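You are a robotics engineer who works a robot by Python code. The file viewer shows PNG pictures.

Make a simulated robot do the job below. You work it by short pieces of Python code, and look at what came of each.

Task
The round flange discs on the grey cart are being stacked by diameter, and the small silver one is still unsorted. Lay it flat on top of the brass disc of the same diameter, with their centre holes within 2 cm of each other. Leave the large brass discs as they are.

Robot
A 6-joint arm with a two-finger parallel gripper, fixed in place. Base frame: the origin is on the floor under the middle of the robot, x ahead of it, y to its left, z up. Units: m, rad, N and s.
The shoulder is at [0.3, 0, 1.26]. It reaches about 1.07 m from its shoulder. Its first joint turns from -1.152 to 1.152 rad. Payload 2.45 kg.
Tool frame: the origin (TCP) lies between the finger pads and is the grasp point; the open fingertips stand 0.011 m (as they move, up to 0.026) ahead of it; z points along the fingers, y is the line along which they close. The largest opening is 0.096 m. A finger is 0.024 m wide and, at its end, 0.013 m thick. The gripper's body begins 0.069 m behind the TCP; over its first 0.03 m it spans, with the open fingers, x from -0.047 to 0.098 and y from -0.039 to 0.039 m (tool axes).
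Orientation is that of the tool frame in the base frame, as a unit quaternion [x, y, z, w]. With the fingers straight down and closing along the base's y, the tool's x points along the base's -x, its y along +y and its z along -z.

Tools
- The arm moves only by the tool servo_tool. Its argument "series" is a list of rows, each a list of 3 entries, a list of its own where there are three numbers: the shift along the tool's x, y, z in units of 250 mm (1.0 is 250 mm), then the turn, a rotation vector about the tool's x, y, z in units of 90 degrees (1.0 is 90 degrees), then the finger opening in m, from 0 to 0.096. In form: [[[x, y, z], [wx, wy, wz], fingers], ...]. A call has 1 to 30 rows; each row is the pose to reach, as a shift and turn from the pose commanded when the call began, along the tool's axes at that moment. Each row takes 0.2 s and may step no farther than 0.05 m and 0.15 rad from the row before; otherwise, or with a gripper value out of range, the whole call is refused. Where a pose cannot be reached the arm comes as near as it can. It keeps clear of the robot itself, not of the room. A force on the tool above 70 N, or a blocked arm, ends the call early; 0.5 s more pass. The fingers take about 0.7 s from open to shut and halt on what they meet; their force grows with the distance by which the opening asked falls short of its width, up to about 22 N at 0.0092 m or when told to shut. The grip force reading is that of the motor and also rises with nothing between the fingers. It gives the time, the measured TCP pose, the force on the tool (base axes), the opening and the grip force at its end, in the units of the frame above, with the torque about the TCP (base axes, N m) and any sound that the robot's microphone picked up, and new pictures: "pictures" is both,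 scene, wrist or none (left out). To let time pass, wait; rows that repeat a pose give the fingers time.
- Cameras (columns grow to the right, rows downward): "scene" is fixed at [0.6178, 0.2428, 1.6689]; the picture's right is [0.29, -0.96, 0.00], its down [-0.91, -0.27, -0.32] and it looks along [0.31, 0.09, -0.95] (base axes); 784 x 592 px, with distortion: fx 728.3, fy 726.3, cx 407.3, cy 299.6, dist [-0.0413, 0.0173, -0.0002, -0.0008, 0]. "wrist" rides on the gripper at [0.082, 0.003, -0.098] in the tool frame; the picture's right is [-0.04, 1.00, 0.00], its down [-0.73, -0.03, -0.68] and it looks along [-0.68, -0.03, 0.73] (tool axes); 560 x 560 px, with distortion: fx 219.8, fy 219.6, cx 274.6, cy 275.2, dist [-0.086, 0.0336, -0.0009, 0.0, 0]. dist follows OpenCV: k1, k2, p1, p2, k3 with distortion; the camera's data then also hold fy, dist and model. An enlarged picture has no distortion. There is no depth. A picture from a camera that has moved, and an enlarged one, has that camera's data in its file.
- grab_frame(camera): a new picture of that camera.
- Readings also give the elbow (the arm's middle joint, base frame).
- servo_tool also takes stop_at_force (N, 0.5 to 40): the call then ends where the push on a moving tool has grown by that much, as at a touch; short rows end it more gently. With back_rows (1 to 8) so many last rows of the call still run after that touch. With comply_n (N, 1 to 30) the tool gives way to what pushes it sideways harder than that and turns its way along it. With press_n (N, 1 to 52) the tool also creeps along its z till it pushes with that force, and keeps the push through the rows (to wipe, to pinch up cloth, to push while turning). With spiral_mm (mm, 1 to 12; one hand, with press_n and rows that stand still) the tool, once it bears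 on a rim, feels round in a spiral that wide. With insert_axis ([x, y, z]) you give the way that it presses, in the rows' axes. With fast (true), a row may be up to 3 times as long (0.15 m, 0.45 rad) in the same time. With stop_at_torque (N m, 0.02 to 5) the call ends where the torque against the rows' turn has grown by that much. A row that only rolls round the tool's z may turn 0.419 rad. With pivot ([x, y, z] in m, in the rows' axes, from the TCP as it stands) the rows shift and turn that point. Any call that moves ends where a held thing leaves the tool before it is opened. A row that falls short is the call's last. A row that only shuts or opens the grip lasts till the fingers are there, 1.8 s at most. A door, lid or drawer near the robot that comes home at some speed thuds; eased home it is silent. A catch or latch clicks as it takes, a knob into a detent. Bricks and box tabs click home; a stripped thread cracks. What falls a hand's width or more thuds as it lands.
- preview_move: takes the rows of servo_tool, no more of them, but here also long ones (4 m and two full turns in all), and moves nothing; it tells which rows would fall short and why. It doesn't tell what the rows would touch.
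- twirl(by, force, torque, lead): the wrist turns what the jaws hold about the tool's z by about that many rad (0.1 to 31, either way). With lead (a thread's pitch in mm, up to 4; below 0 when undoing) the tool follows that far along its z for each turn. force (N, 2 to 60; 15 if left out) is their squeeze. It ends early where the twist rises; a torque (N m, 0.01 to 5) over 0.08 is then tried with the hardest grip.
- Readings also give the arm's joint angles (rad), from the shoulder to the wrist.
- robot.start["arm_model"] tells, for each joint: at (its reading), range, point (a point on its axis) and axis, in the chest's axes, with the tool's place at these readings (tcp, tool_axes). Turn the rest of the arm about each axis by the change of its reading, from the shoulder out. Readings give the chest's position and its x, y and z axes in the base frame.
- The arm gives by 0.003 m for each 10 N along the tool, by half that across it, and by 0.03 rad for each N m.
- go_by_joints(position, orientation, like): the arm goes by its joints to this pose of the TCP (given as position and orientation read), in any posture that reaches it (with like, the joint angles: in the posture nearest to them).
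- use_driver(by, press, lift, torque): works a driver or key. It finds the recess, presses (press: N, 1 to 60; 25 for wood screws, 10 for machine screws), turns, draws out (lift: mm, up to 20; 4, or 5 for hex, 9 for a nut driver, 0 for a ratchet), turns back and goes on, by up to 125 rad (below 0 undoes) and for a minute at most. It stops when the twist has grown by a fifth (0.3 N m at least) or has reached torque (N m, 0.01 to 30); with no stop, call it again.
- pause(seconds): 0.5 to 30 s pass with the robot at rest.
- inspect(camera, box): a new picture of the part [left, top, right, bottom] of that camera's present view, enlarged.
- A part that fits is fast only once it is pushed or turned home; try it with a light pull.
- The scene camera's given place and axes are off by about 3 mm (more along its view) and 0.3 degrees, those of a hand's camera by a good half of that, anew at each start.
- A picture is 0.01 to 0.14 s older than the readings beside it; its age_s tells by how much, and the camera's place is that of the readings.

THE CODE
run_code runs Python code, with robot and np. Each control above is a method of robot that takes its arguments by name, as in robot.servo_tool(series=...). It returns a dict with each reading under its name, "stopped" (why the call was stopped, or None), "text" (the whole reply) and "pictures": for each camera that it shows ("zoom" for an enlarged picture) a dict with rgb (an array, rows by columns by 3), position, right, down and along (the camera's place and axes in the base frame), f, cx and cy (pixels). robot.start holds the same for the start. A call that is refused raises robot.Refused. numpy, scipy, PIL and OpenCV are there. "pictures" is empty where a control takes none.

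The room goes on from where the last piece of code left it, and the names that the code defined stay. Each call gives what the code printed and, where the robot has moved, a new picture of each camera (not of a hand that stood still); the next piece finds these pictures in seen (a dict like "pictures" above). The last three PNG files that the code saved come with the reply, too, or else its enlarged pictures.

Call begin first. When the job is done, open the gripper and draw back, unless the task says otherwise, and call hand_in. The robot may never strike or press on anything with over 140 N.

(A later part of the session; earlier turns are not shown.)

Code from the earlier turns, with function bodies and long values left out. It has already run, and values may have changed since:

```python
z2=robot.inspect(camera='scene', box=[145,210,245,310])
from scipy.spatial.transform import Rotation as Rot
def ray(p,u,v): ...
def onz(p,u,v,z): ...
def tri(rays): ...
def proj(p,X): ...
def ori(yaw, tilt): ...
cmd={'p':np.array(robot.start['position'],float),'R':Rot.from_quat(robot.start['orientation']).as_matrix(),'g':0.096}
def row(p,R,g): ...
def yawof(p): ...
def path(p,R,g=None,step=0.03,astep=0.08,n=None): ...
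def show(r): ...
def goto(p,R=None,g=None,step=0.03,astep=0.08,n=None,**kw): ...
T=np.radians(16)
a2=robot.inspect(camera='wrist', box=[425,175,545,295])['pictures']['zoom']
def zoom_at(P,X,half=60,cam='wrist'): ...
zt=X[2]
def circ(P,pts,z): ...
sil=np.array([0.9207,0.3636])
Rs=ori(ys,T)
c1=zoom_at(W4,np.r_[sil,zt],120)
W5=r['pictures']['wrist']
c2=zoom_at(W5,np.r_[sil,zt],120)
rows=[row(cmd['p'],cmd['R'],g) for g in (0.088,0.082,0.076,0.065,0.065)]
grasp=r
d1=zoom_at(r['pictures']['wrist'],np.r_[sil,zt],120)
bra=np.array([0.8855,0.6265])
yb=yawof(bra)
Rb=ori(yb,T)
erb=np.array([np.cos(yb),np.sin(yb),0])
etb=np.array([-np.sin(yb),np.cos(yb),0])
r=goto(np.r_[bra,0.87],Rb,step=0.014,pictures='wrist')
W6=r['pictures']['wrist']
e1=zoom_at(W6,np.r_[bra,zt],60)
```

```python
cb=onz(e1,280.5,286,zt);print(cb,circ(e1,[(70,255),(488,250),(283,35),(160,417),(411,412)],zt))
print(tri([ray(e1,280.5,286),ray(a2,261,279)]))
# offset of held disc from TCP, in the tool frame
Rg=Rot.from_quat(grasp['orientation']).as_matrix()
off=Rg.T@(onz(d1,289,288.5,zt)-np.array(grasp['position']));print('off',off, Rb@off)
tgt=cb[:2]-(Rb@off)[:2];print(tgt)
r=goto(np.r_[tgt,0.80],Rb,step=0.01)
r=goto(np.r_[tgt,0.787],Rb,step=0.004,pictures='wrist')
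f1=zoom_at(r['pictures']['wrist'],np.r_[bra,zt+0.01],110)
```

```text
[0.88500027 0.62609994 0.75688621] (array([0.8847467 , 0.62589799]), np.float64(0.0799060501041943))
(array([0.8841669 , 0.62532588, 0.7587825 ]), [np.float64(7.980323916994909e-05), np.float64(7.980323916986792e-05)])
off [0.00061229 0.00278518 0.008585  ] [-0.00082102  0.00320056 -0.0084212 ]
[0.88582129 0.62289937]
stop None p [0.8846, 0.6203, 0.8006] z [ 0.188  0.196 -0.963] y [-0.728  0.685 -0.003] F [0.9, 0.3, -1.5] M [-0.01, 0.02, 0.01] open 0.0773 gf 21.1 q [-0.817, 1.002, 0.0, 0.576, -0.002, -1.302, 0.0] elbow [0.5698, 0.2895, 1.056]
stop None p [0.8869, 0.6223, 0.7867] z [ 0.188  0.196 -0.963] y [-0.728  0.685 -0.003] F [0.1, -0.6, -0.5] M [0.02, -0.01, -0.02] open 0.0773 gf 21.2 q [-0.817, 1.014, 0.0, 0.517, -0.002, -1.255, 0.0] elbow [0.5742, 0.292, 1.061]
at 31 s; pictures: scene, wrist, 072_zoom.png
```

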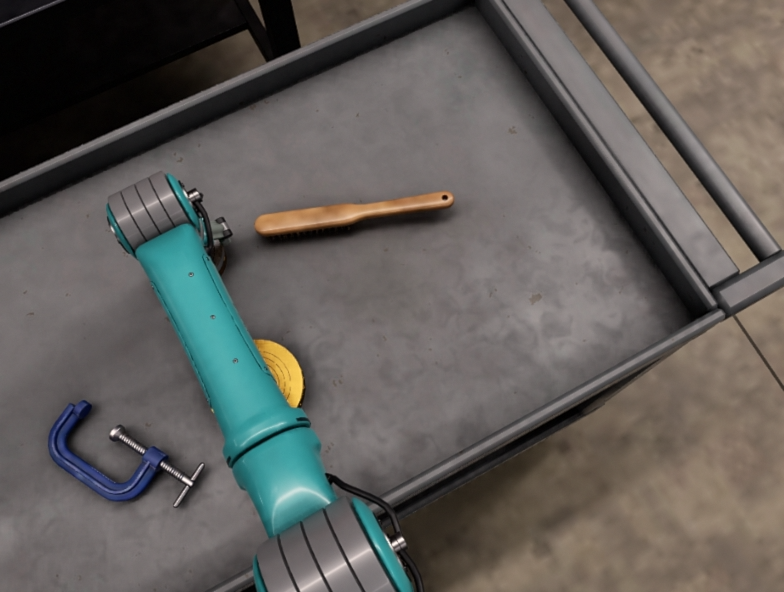

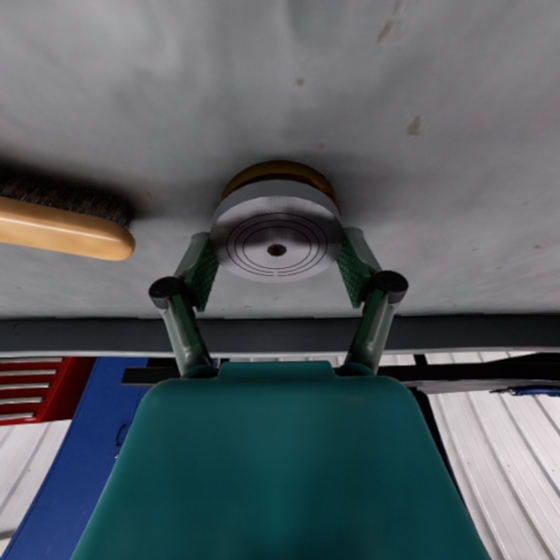

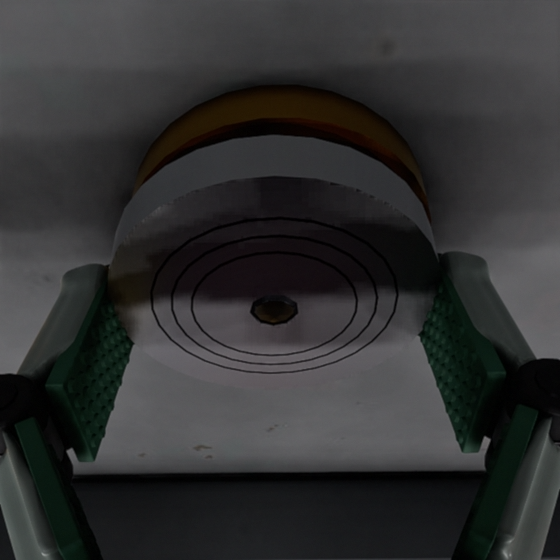

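```python
tgt2=tgt+0.001*etb[:2]
r=goto(np.r_[tgt2,0.784],Rb,n=3)
r=goto(np.r_[tgt2,0.773],Rb,step=0.0008,stop_at_force=3.5,pictures='wrist')
r2=robot.pause(seconds=1);show(r2)
f2=zoom_at(r['pictures']['wrist'],np.r_[bra,zt+0.01],110)
```

```text
stop None p [0.8858, 0.6214, 0.7849] z [ 0.188  0.196 -0.963] y [-0.728  0.685 -0.003] F [-0.2, -0.2, -1.6] M [-0.03, 0.02, -0.01] open 0.0773 gf 21.1 q [-0.817, 1.014, 0.0, 0.51, -0.003, -1.25, 0.002] elbow [0.5725, 0.2919, 1.0598]
clock: 34.7
position: [0.8856, 0.6224, 0.7783]
orientation: [-0.393, 0.909, 0.053, 0.125]
force: [-0.5, 0.1, -2.4]
moment: [0.02, 0.01, 0.01]
opening: 0.0773
grip_force: 21.4
joint angles: [-0.819, 1.026, 0.0, 0.469, -0.003, -1.222, 0.002]
elbow: [0.5787, 0.2923, 1.0651]
joints allow a turn about the tool's z of: [2.967, -2.967]
chest position: [0.3027, 0.001, 1.2587]
chest axes: [[1.0, 0.0, -0.002], [0.0, 1.0, -0.0011], [0.002, 0.0011, 1.0]]
stopped in row 11: the force on the tool changed by as much as was asked; the commanded pose now lies on the row's line, as far along as the tool got
stop stopped in row 11: the force on the tool changed by as much as was asked; the commanded pose now lies on the row's line, as far along as the tool got p [0.8856, 0.6224, 0.7783] z [ 0.186  0.195 -0.963] y [-0.728  0.685 -0.002] F [-0.5, 0.1, -2.4] M [0.02, 0.01, 0.01] open 0.0773 gf 21.4 q [-0.819, 1.026, 0.0, 0.469, -0.003, -1.222, 0.002] elbow [0.5787, 0.2923, 1.0651]
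stop None p [0.8841, 0.6222, 0.7791] z [ 0.185  0.197 -0.963] y [-0.729  0.685 -0.   ] F [-0.2, 0.1, -1.3] M [0.03, 0.05, 0.0] open 0.0773 gf 21.1 q [-0.819, 1.021, 0.0, 0.48, -0.002, -1.227, 0.002] elbow [0.5735, 0.2931, 1.0616]
at 36 s; pictures: scene, wrist, 079_zoom.png
```

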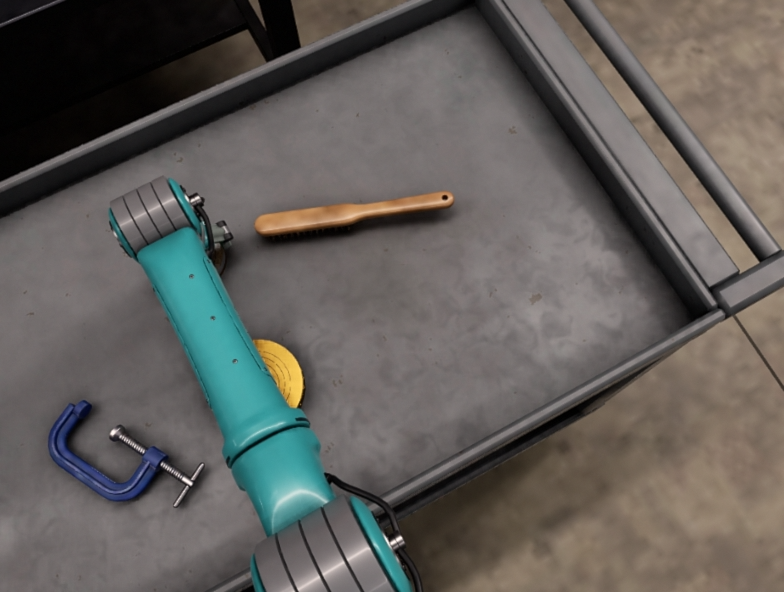

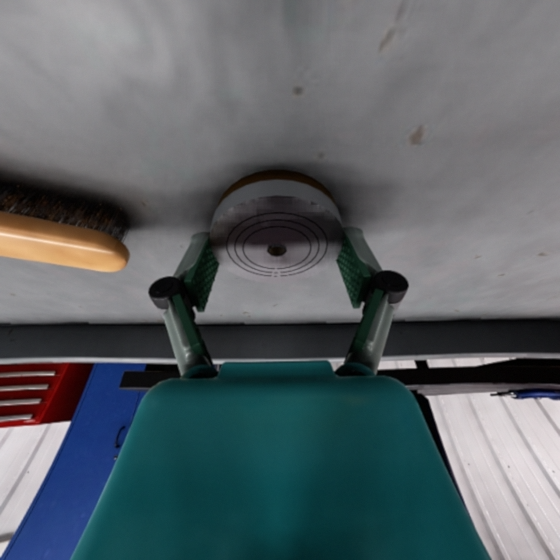

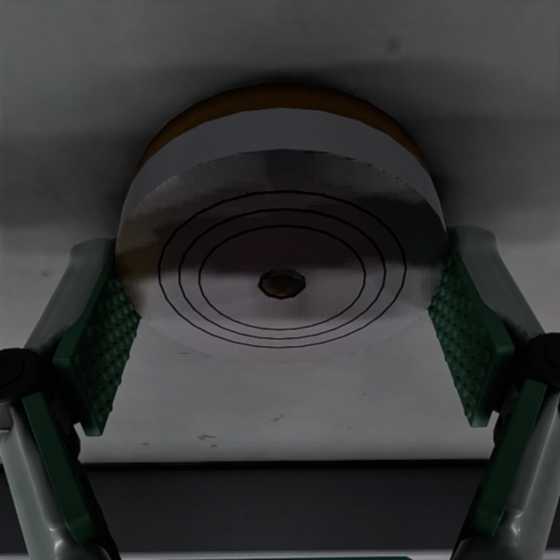

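```python
tgt3=np.array([0.8856,0.6224])+0.0028*erb[:2]
r=goto(np.r_[tgt3,0.780],Rb,n=3)
r=goto(np.r_[tgt3,0.7765],Rb,n=6,pictures='wrist')
r2=robot.pause(seconds=1);show(r2)
f3=zoom_at(r['pictures']['wrist'],np.r_[bra,zt+0.01],110)
```

```text
stop None p [0.8879, 0.6251, 0.7819] z [ 0.187  0.205 -0.961] y [-0.735  0.678  0.002] F [-0.6, 0.3, -1.6] M [0.04, 0.05, -0.03] open 0.0773 gf 21.5 q [-0.817, 1.03, 0.0, 0.469, 0.005, -1.213, -0.01] elbow [0.5771, 0.2943, 1.0684]
stop None p [0.8867, 0.6244, 0.7788] z [ 0.186  0.207 -0.96 ] y [-0.734  0.679  0.004] F [0.3, -1.0, 2.4] M [0.08, 0.06, 0.01] open 0.0773 gf 20.9 q [-0.815, 1.037, 0.0, 0.447, 0.005, -1.201, -0.01] elbow [0.5757, 0.2952, 1.0712]
stop None p [0.8868, 0.6244, 0.7788] z [ 0.186  0.207 -0.96 ] y [-0.734  0.679  0.004] F [1.1, -0.4, 2.4] M [0.06, 0.12, -0.01] open 0.0773 gf 20.3 q [-0.815, 1.037, 0.0, 0.447, 0.007, -1.199, -0.01] elbow [0.5757, 0.2952, 1.0712]
at 39 s; pictures: scene, wrist, 086_zoom.png
```

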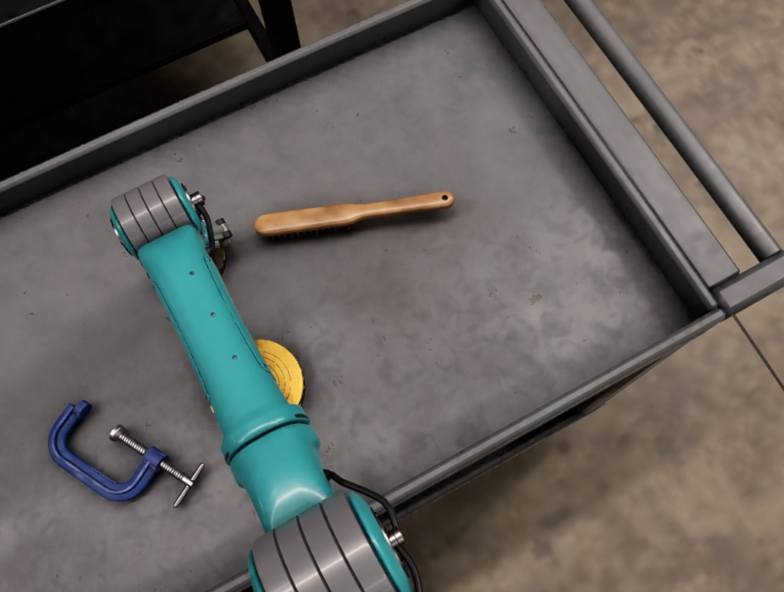

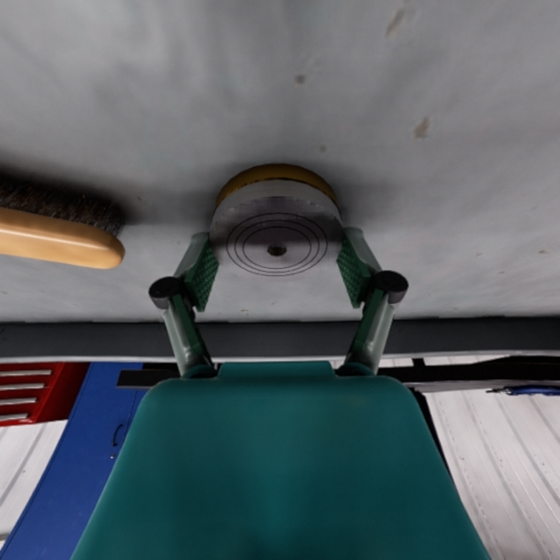

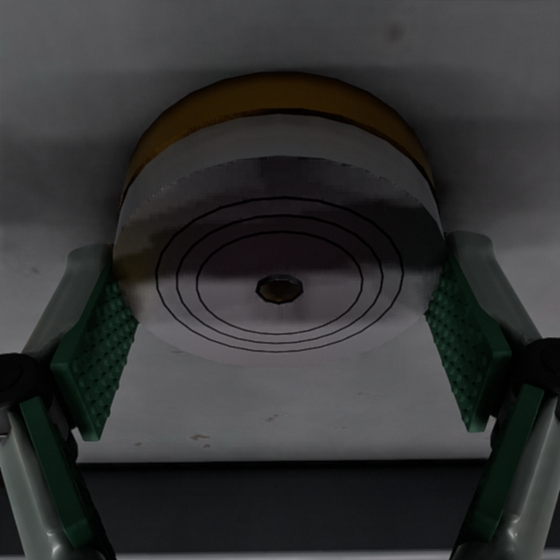

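```python
rows=[row(cmd['p'],cmd['R'],g) for g in (0.074,0.079,0.084,0.09,0.096,0.096,0.096)]
r=robot.servo_tool(series=rows);cmd['g']=0.096;show(r)
if r['opening']>0.094:
    r=goto(np.r_[tgt3,0.81],Rb,step=0.005)
    r=goto(np.r_[tgt3,0.84]-0.03*erb,Rb,step=0.012,pictures='wrist')
    g1=zoom_at(r['pictures']['wrist'],np.r_[bra,zt+0.006],70)
```

```text
stop None p [0.887, 0.6254, 0.7767] z [ 0.193  0.207 -0.959] y [-0.733  0.68  -0.   ] F [-0.3, -0.6, 0.4] M [-0.01, -0.03, 0.01] open 0.0961 gf 0.0 q [-0.817, 1.035, 0.0, 0.447, 0.003, -1.194, -0.009] elbow [0.5771, 0.2927, 1.0691]
stop None p [0.8869, 0.6245, 0.8107] z [ 0.193  0.207 -0.959] y [-0.733  0.68  -0.   ] F [0.2, 0.1, -0.5] M [-0.03, 0.02, -0.03] open 0.0961 gf 0.1 q [-0.817, 0.998, 0.0, 0.607, 0.003, -1.318, -0.009] elbow [0.5736, 0.2873, 1.0527]
stop None p [0.8659, 0.6027, 0.8412] z [ 0.193  0.207 -0.959] y [-0.733  0.68  -0.   ] F [-0.5, -0.4, -0.5] M [-0.03, 0.0, 0.01] open 0.0961 gf 0.1 q [-0.815, 0.876, 0.0, 0.925, 0.003, -1.511, -0.009] elbow [0.5512, 0.2693, 1.0064]
at 45 s; pictures: scene, wrist, 093_zoom.png
```

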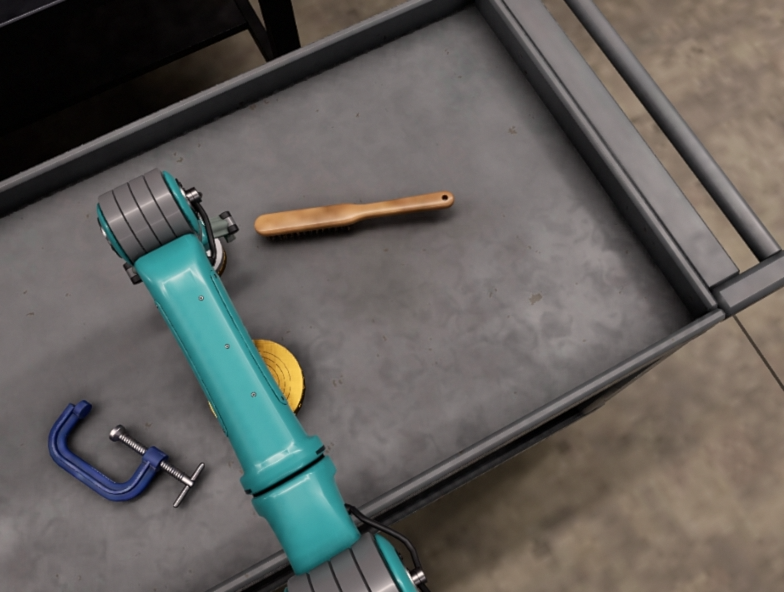

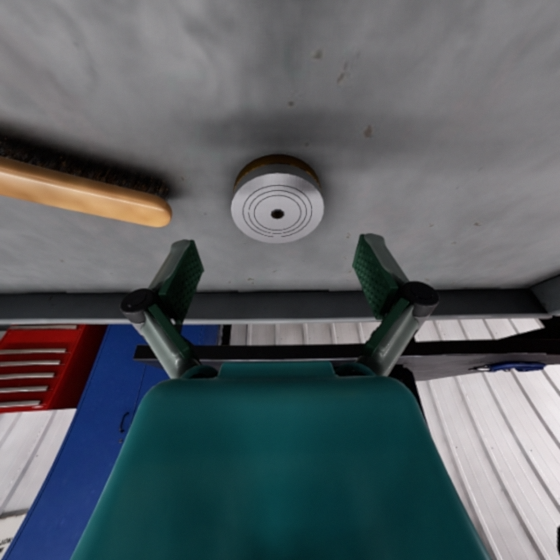

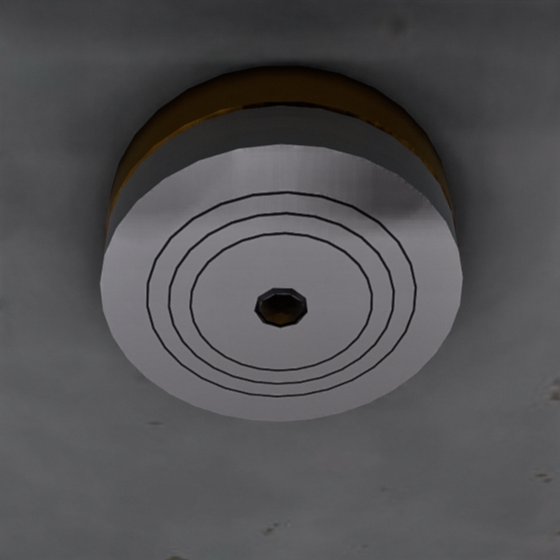

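```python
print('silver now',onz(g1,281.5,307,zt+0.012),'brass',cb)
r=goto(np.r_[cmd['p'][:2],0.92],Rb,step=0.02)
r=goto([1.0,0.2,0.93],ori(yawof([1.0,0.2]),T),step=0.025)
robot.pause(seconds=2)
h1=robot.inspect(camera='scene', box=[145,210,245,310])['pictures']['zoom']
h2=robot.inspect(camera='scene', box=[190,320,320,450])['pictures']['zoom']
print('expected px',proj(h1,onz(z2['pictures']['zoom'],391,287,zt)+[0,0,0.012]))
```

```text
silver now [0.88572056 0.62664042 0.76888621] brass [0.88500027 0.62609994 0.75688621]
stop None p [0.8662, 0.6013, 0.9206] z [ 0.193  0.207 -0.959] y [-0.733  0.68  -0.   ] F [0.2, 0.4, 0.2] M [-0.04, -0.02, 0.03] open 0.0961 gf 0.0 q [-0.815, 0.923, 0.0, 1.035, 0.003, -1.67, -0.009] elbow [0.5616, 0.2769, 1.0248]
stop None p [1.0013, 0.1996, 0.929] z [ 0.264  0.086 -0.961] y [-0.283  0.959  0.008] F [0.0, 0.6, -0.2] M [-0.01, 0.0, 0.02] open 0.0961 gf 0.0 q [-0.274, 0.705, 0.0, 1.489, 0.012, -1.911, -0.005] elbow [0.6101, 0.087, 0.9494]
expected px [[376.21647645 267.17822947]]
at 52 s; pictures: scene, wrist, 100_zoom.png, 101_zoom.png
```

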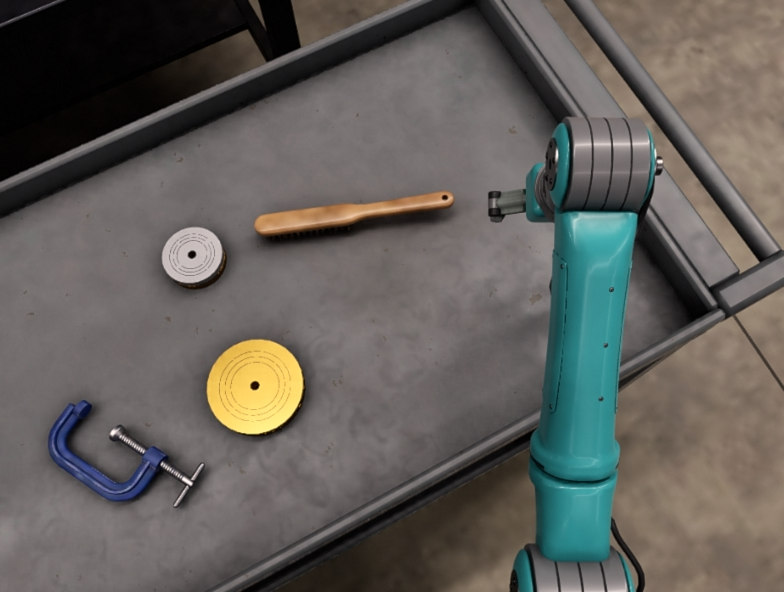

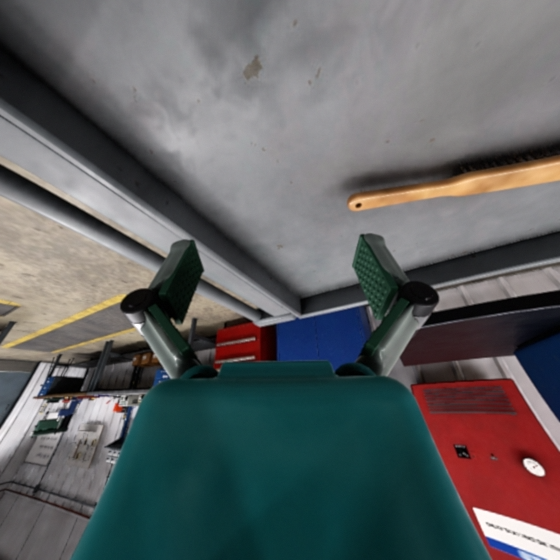

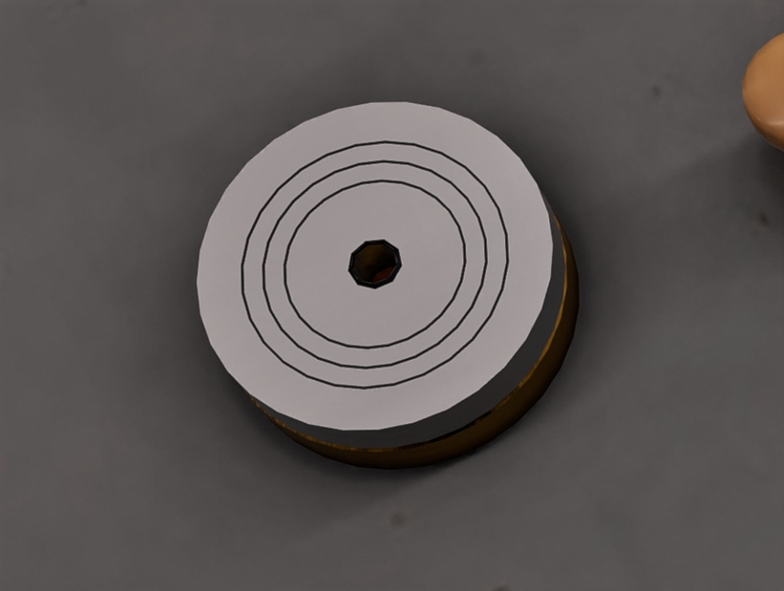

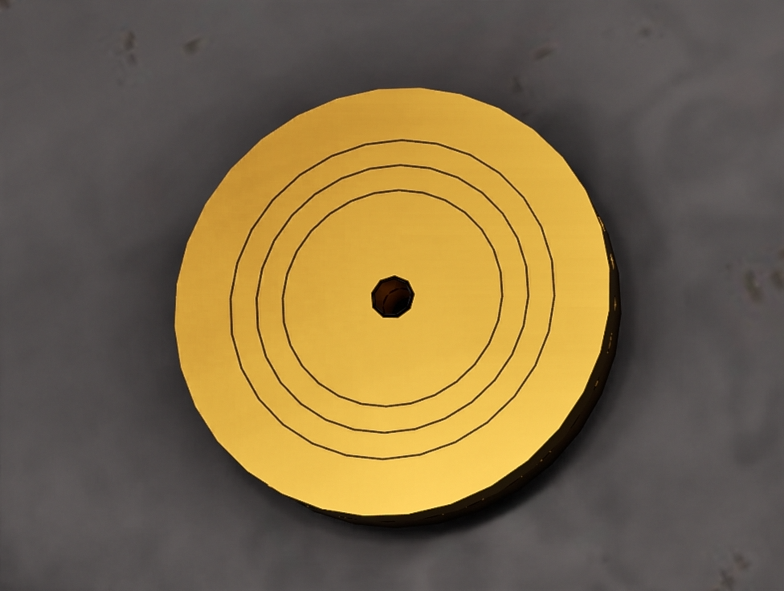

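Request:
hand_in()

```text
Handed in.
```

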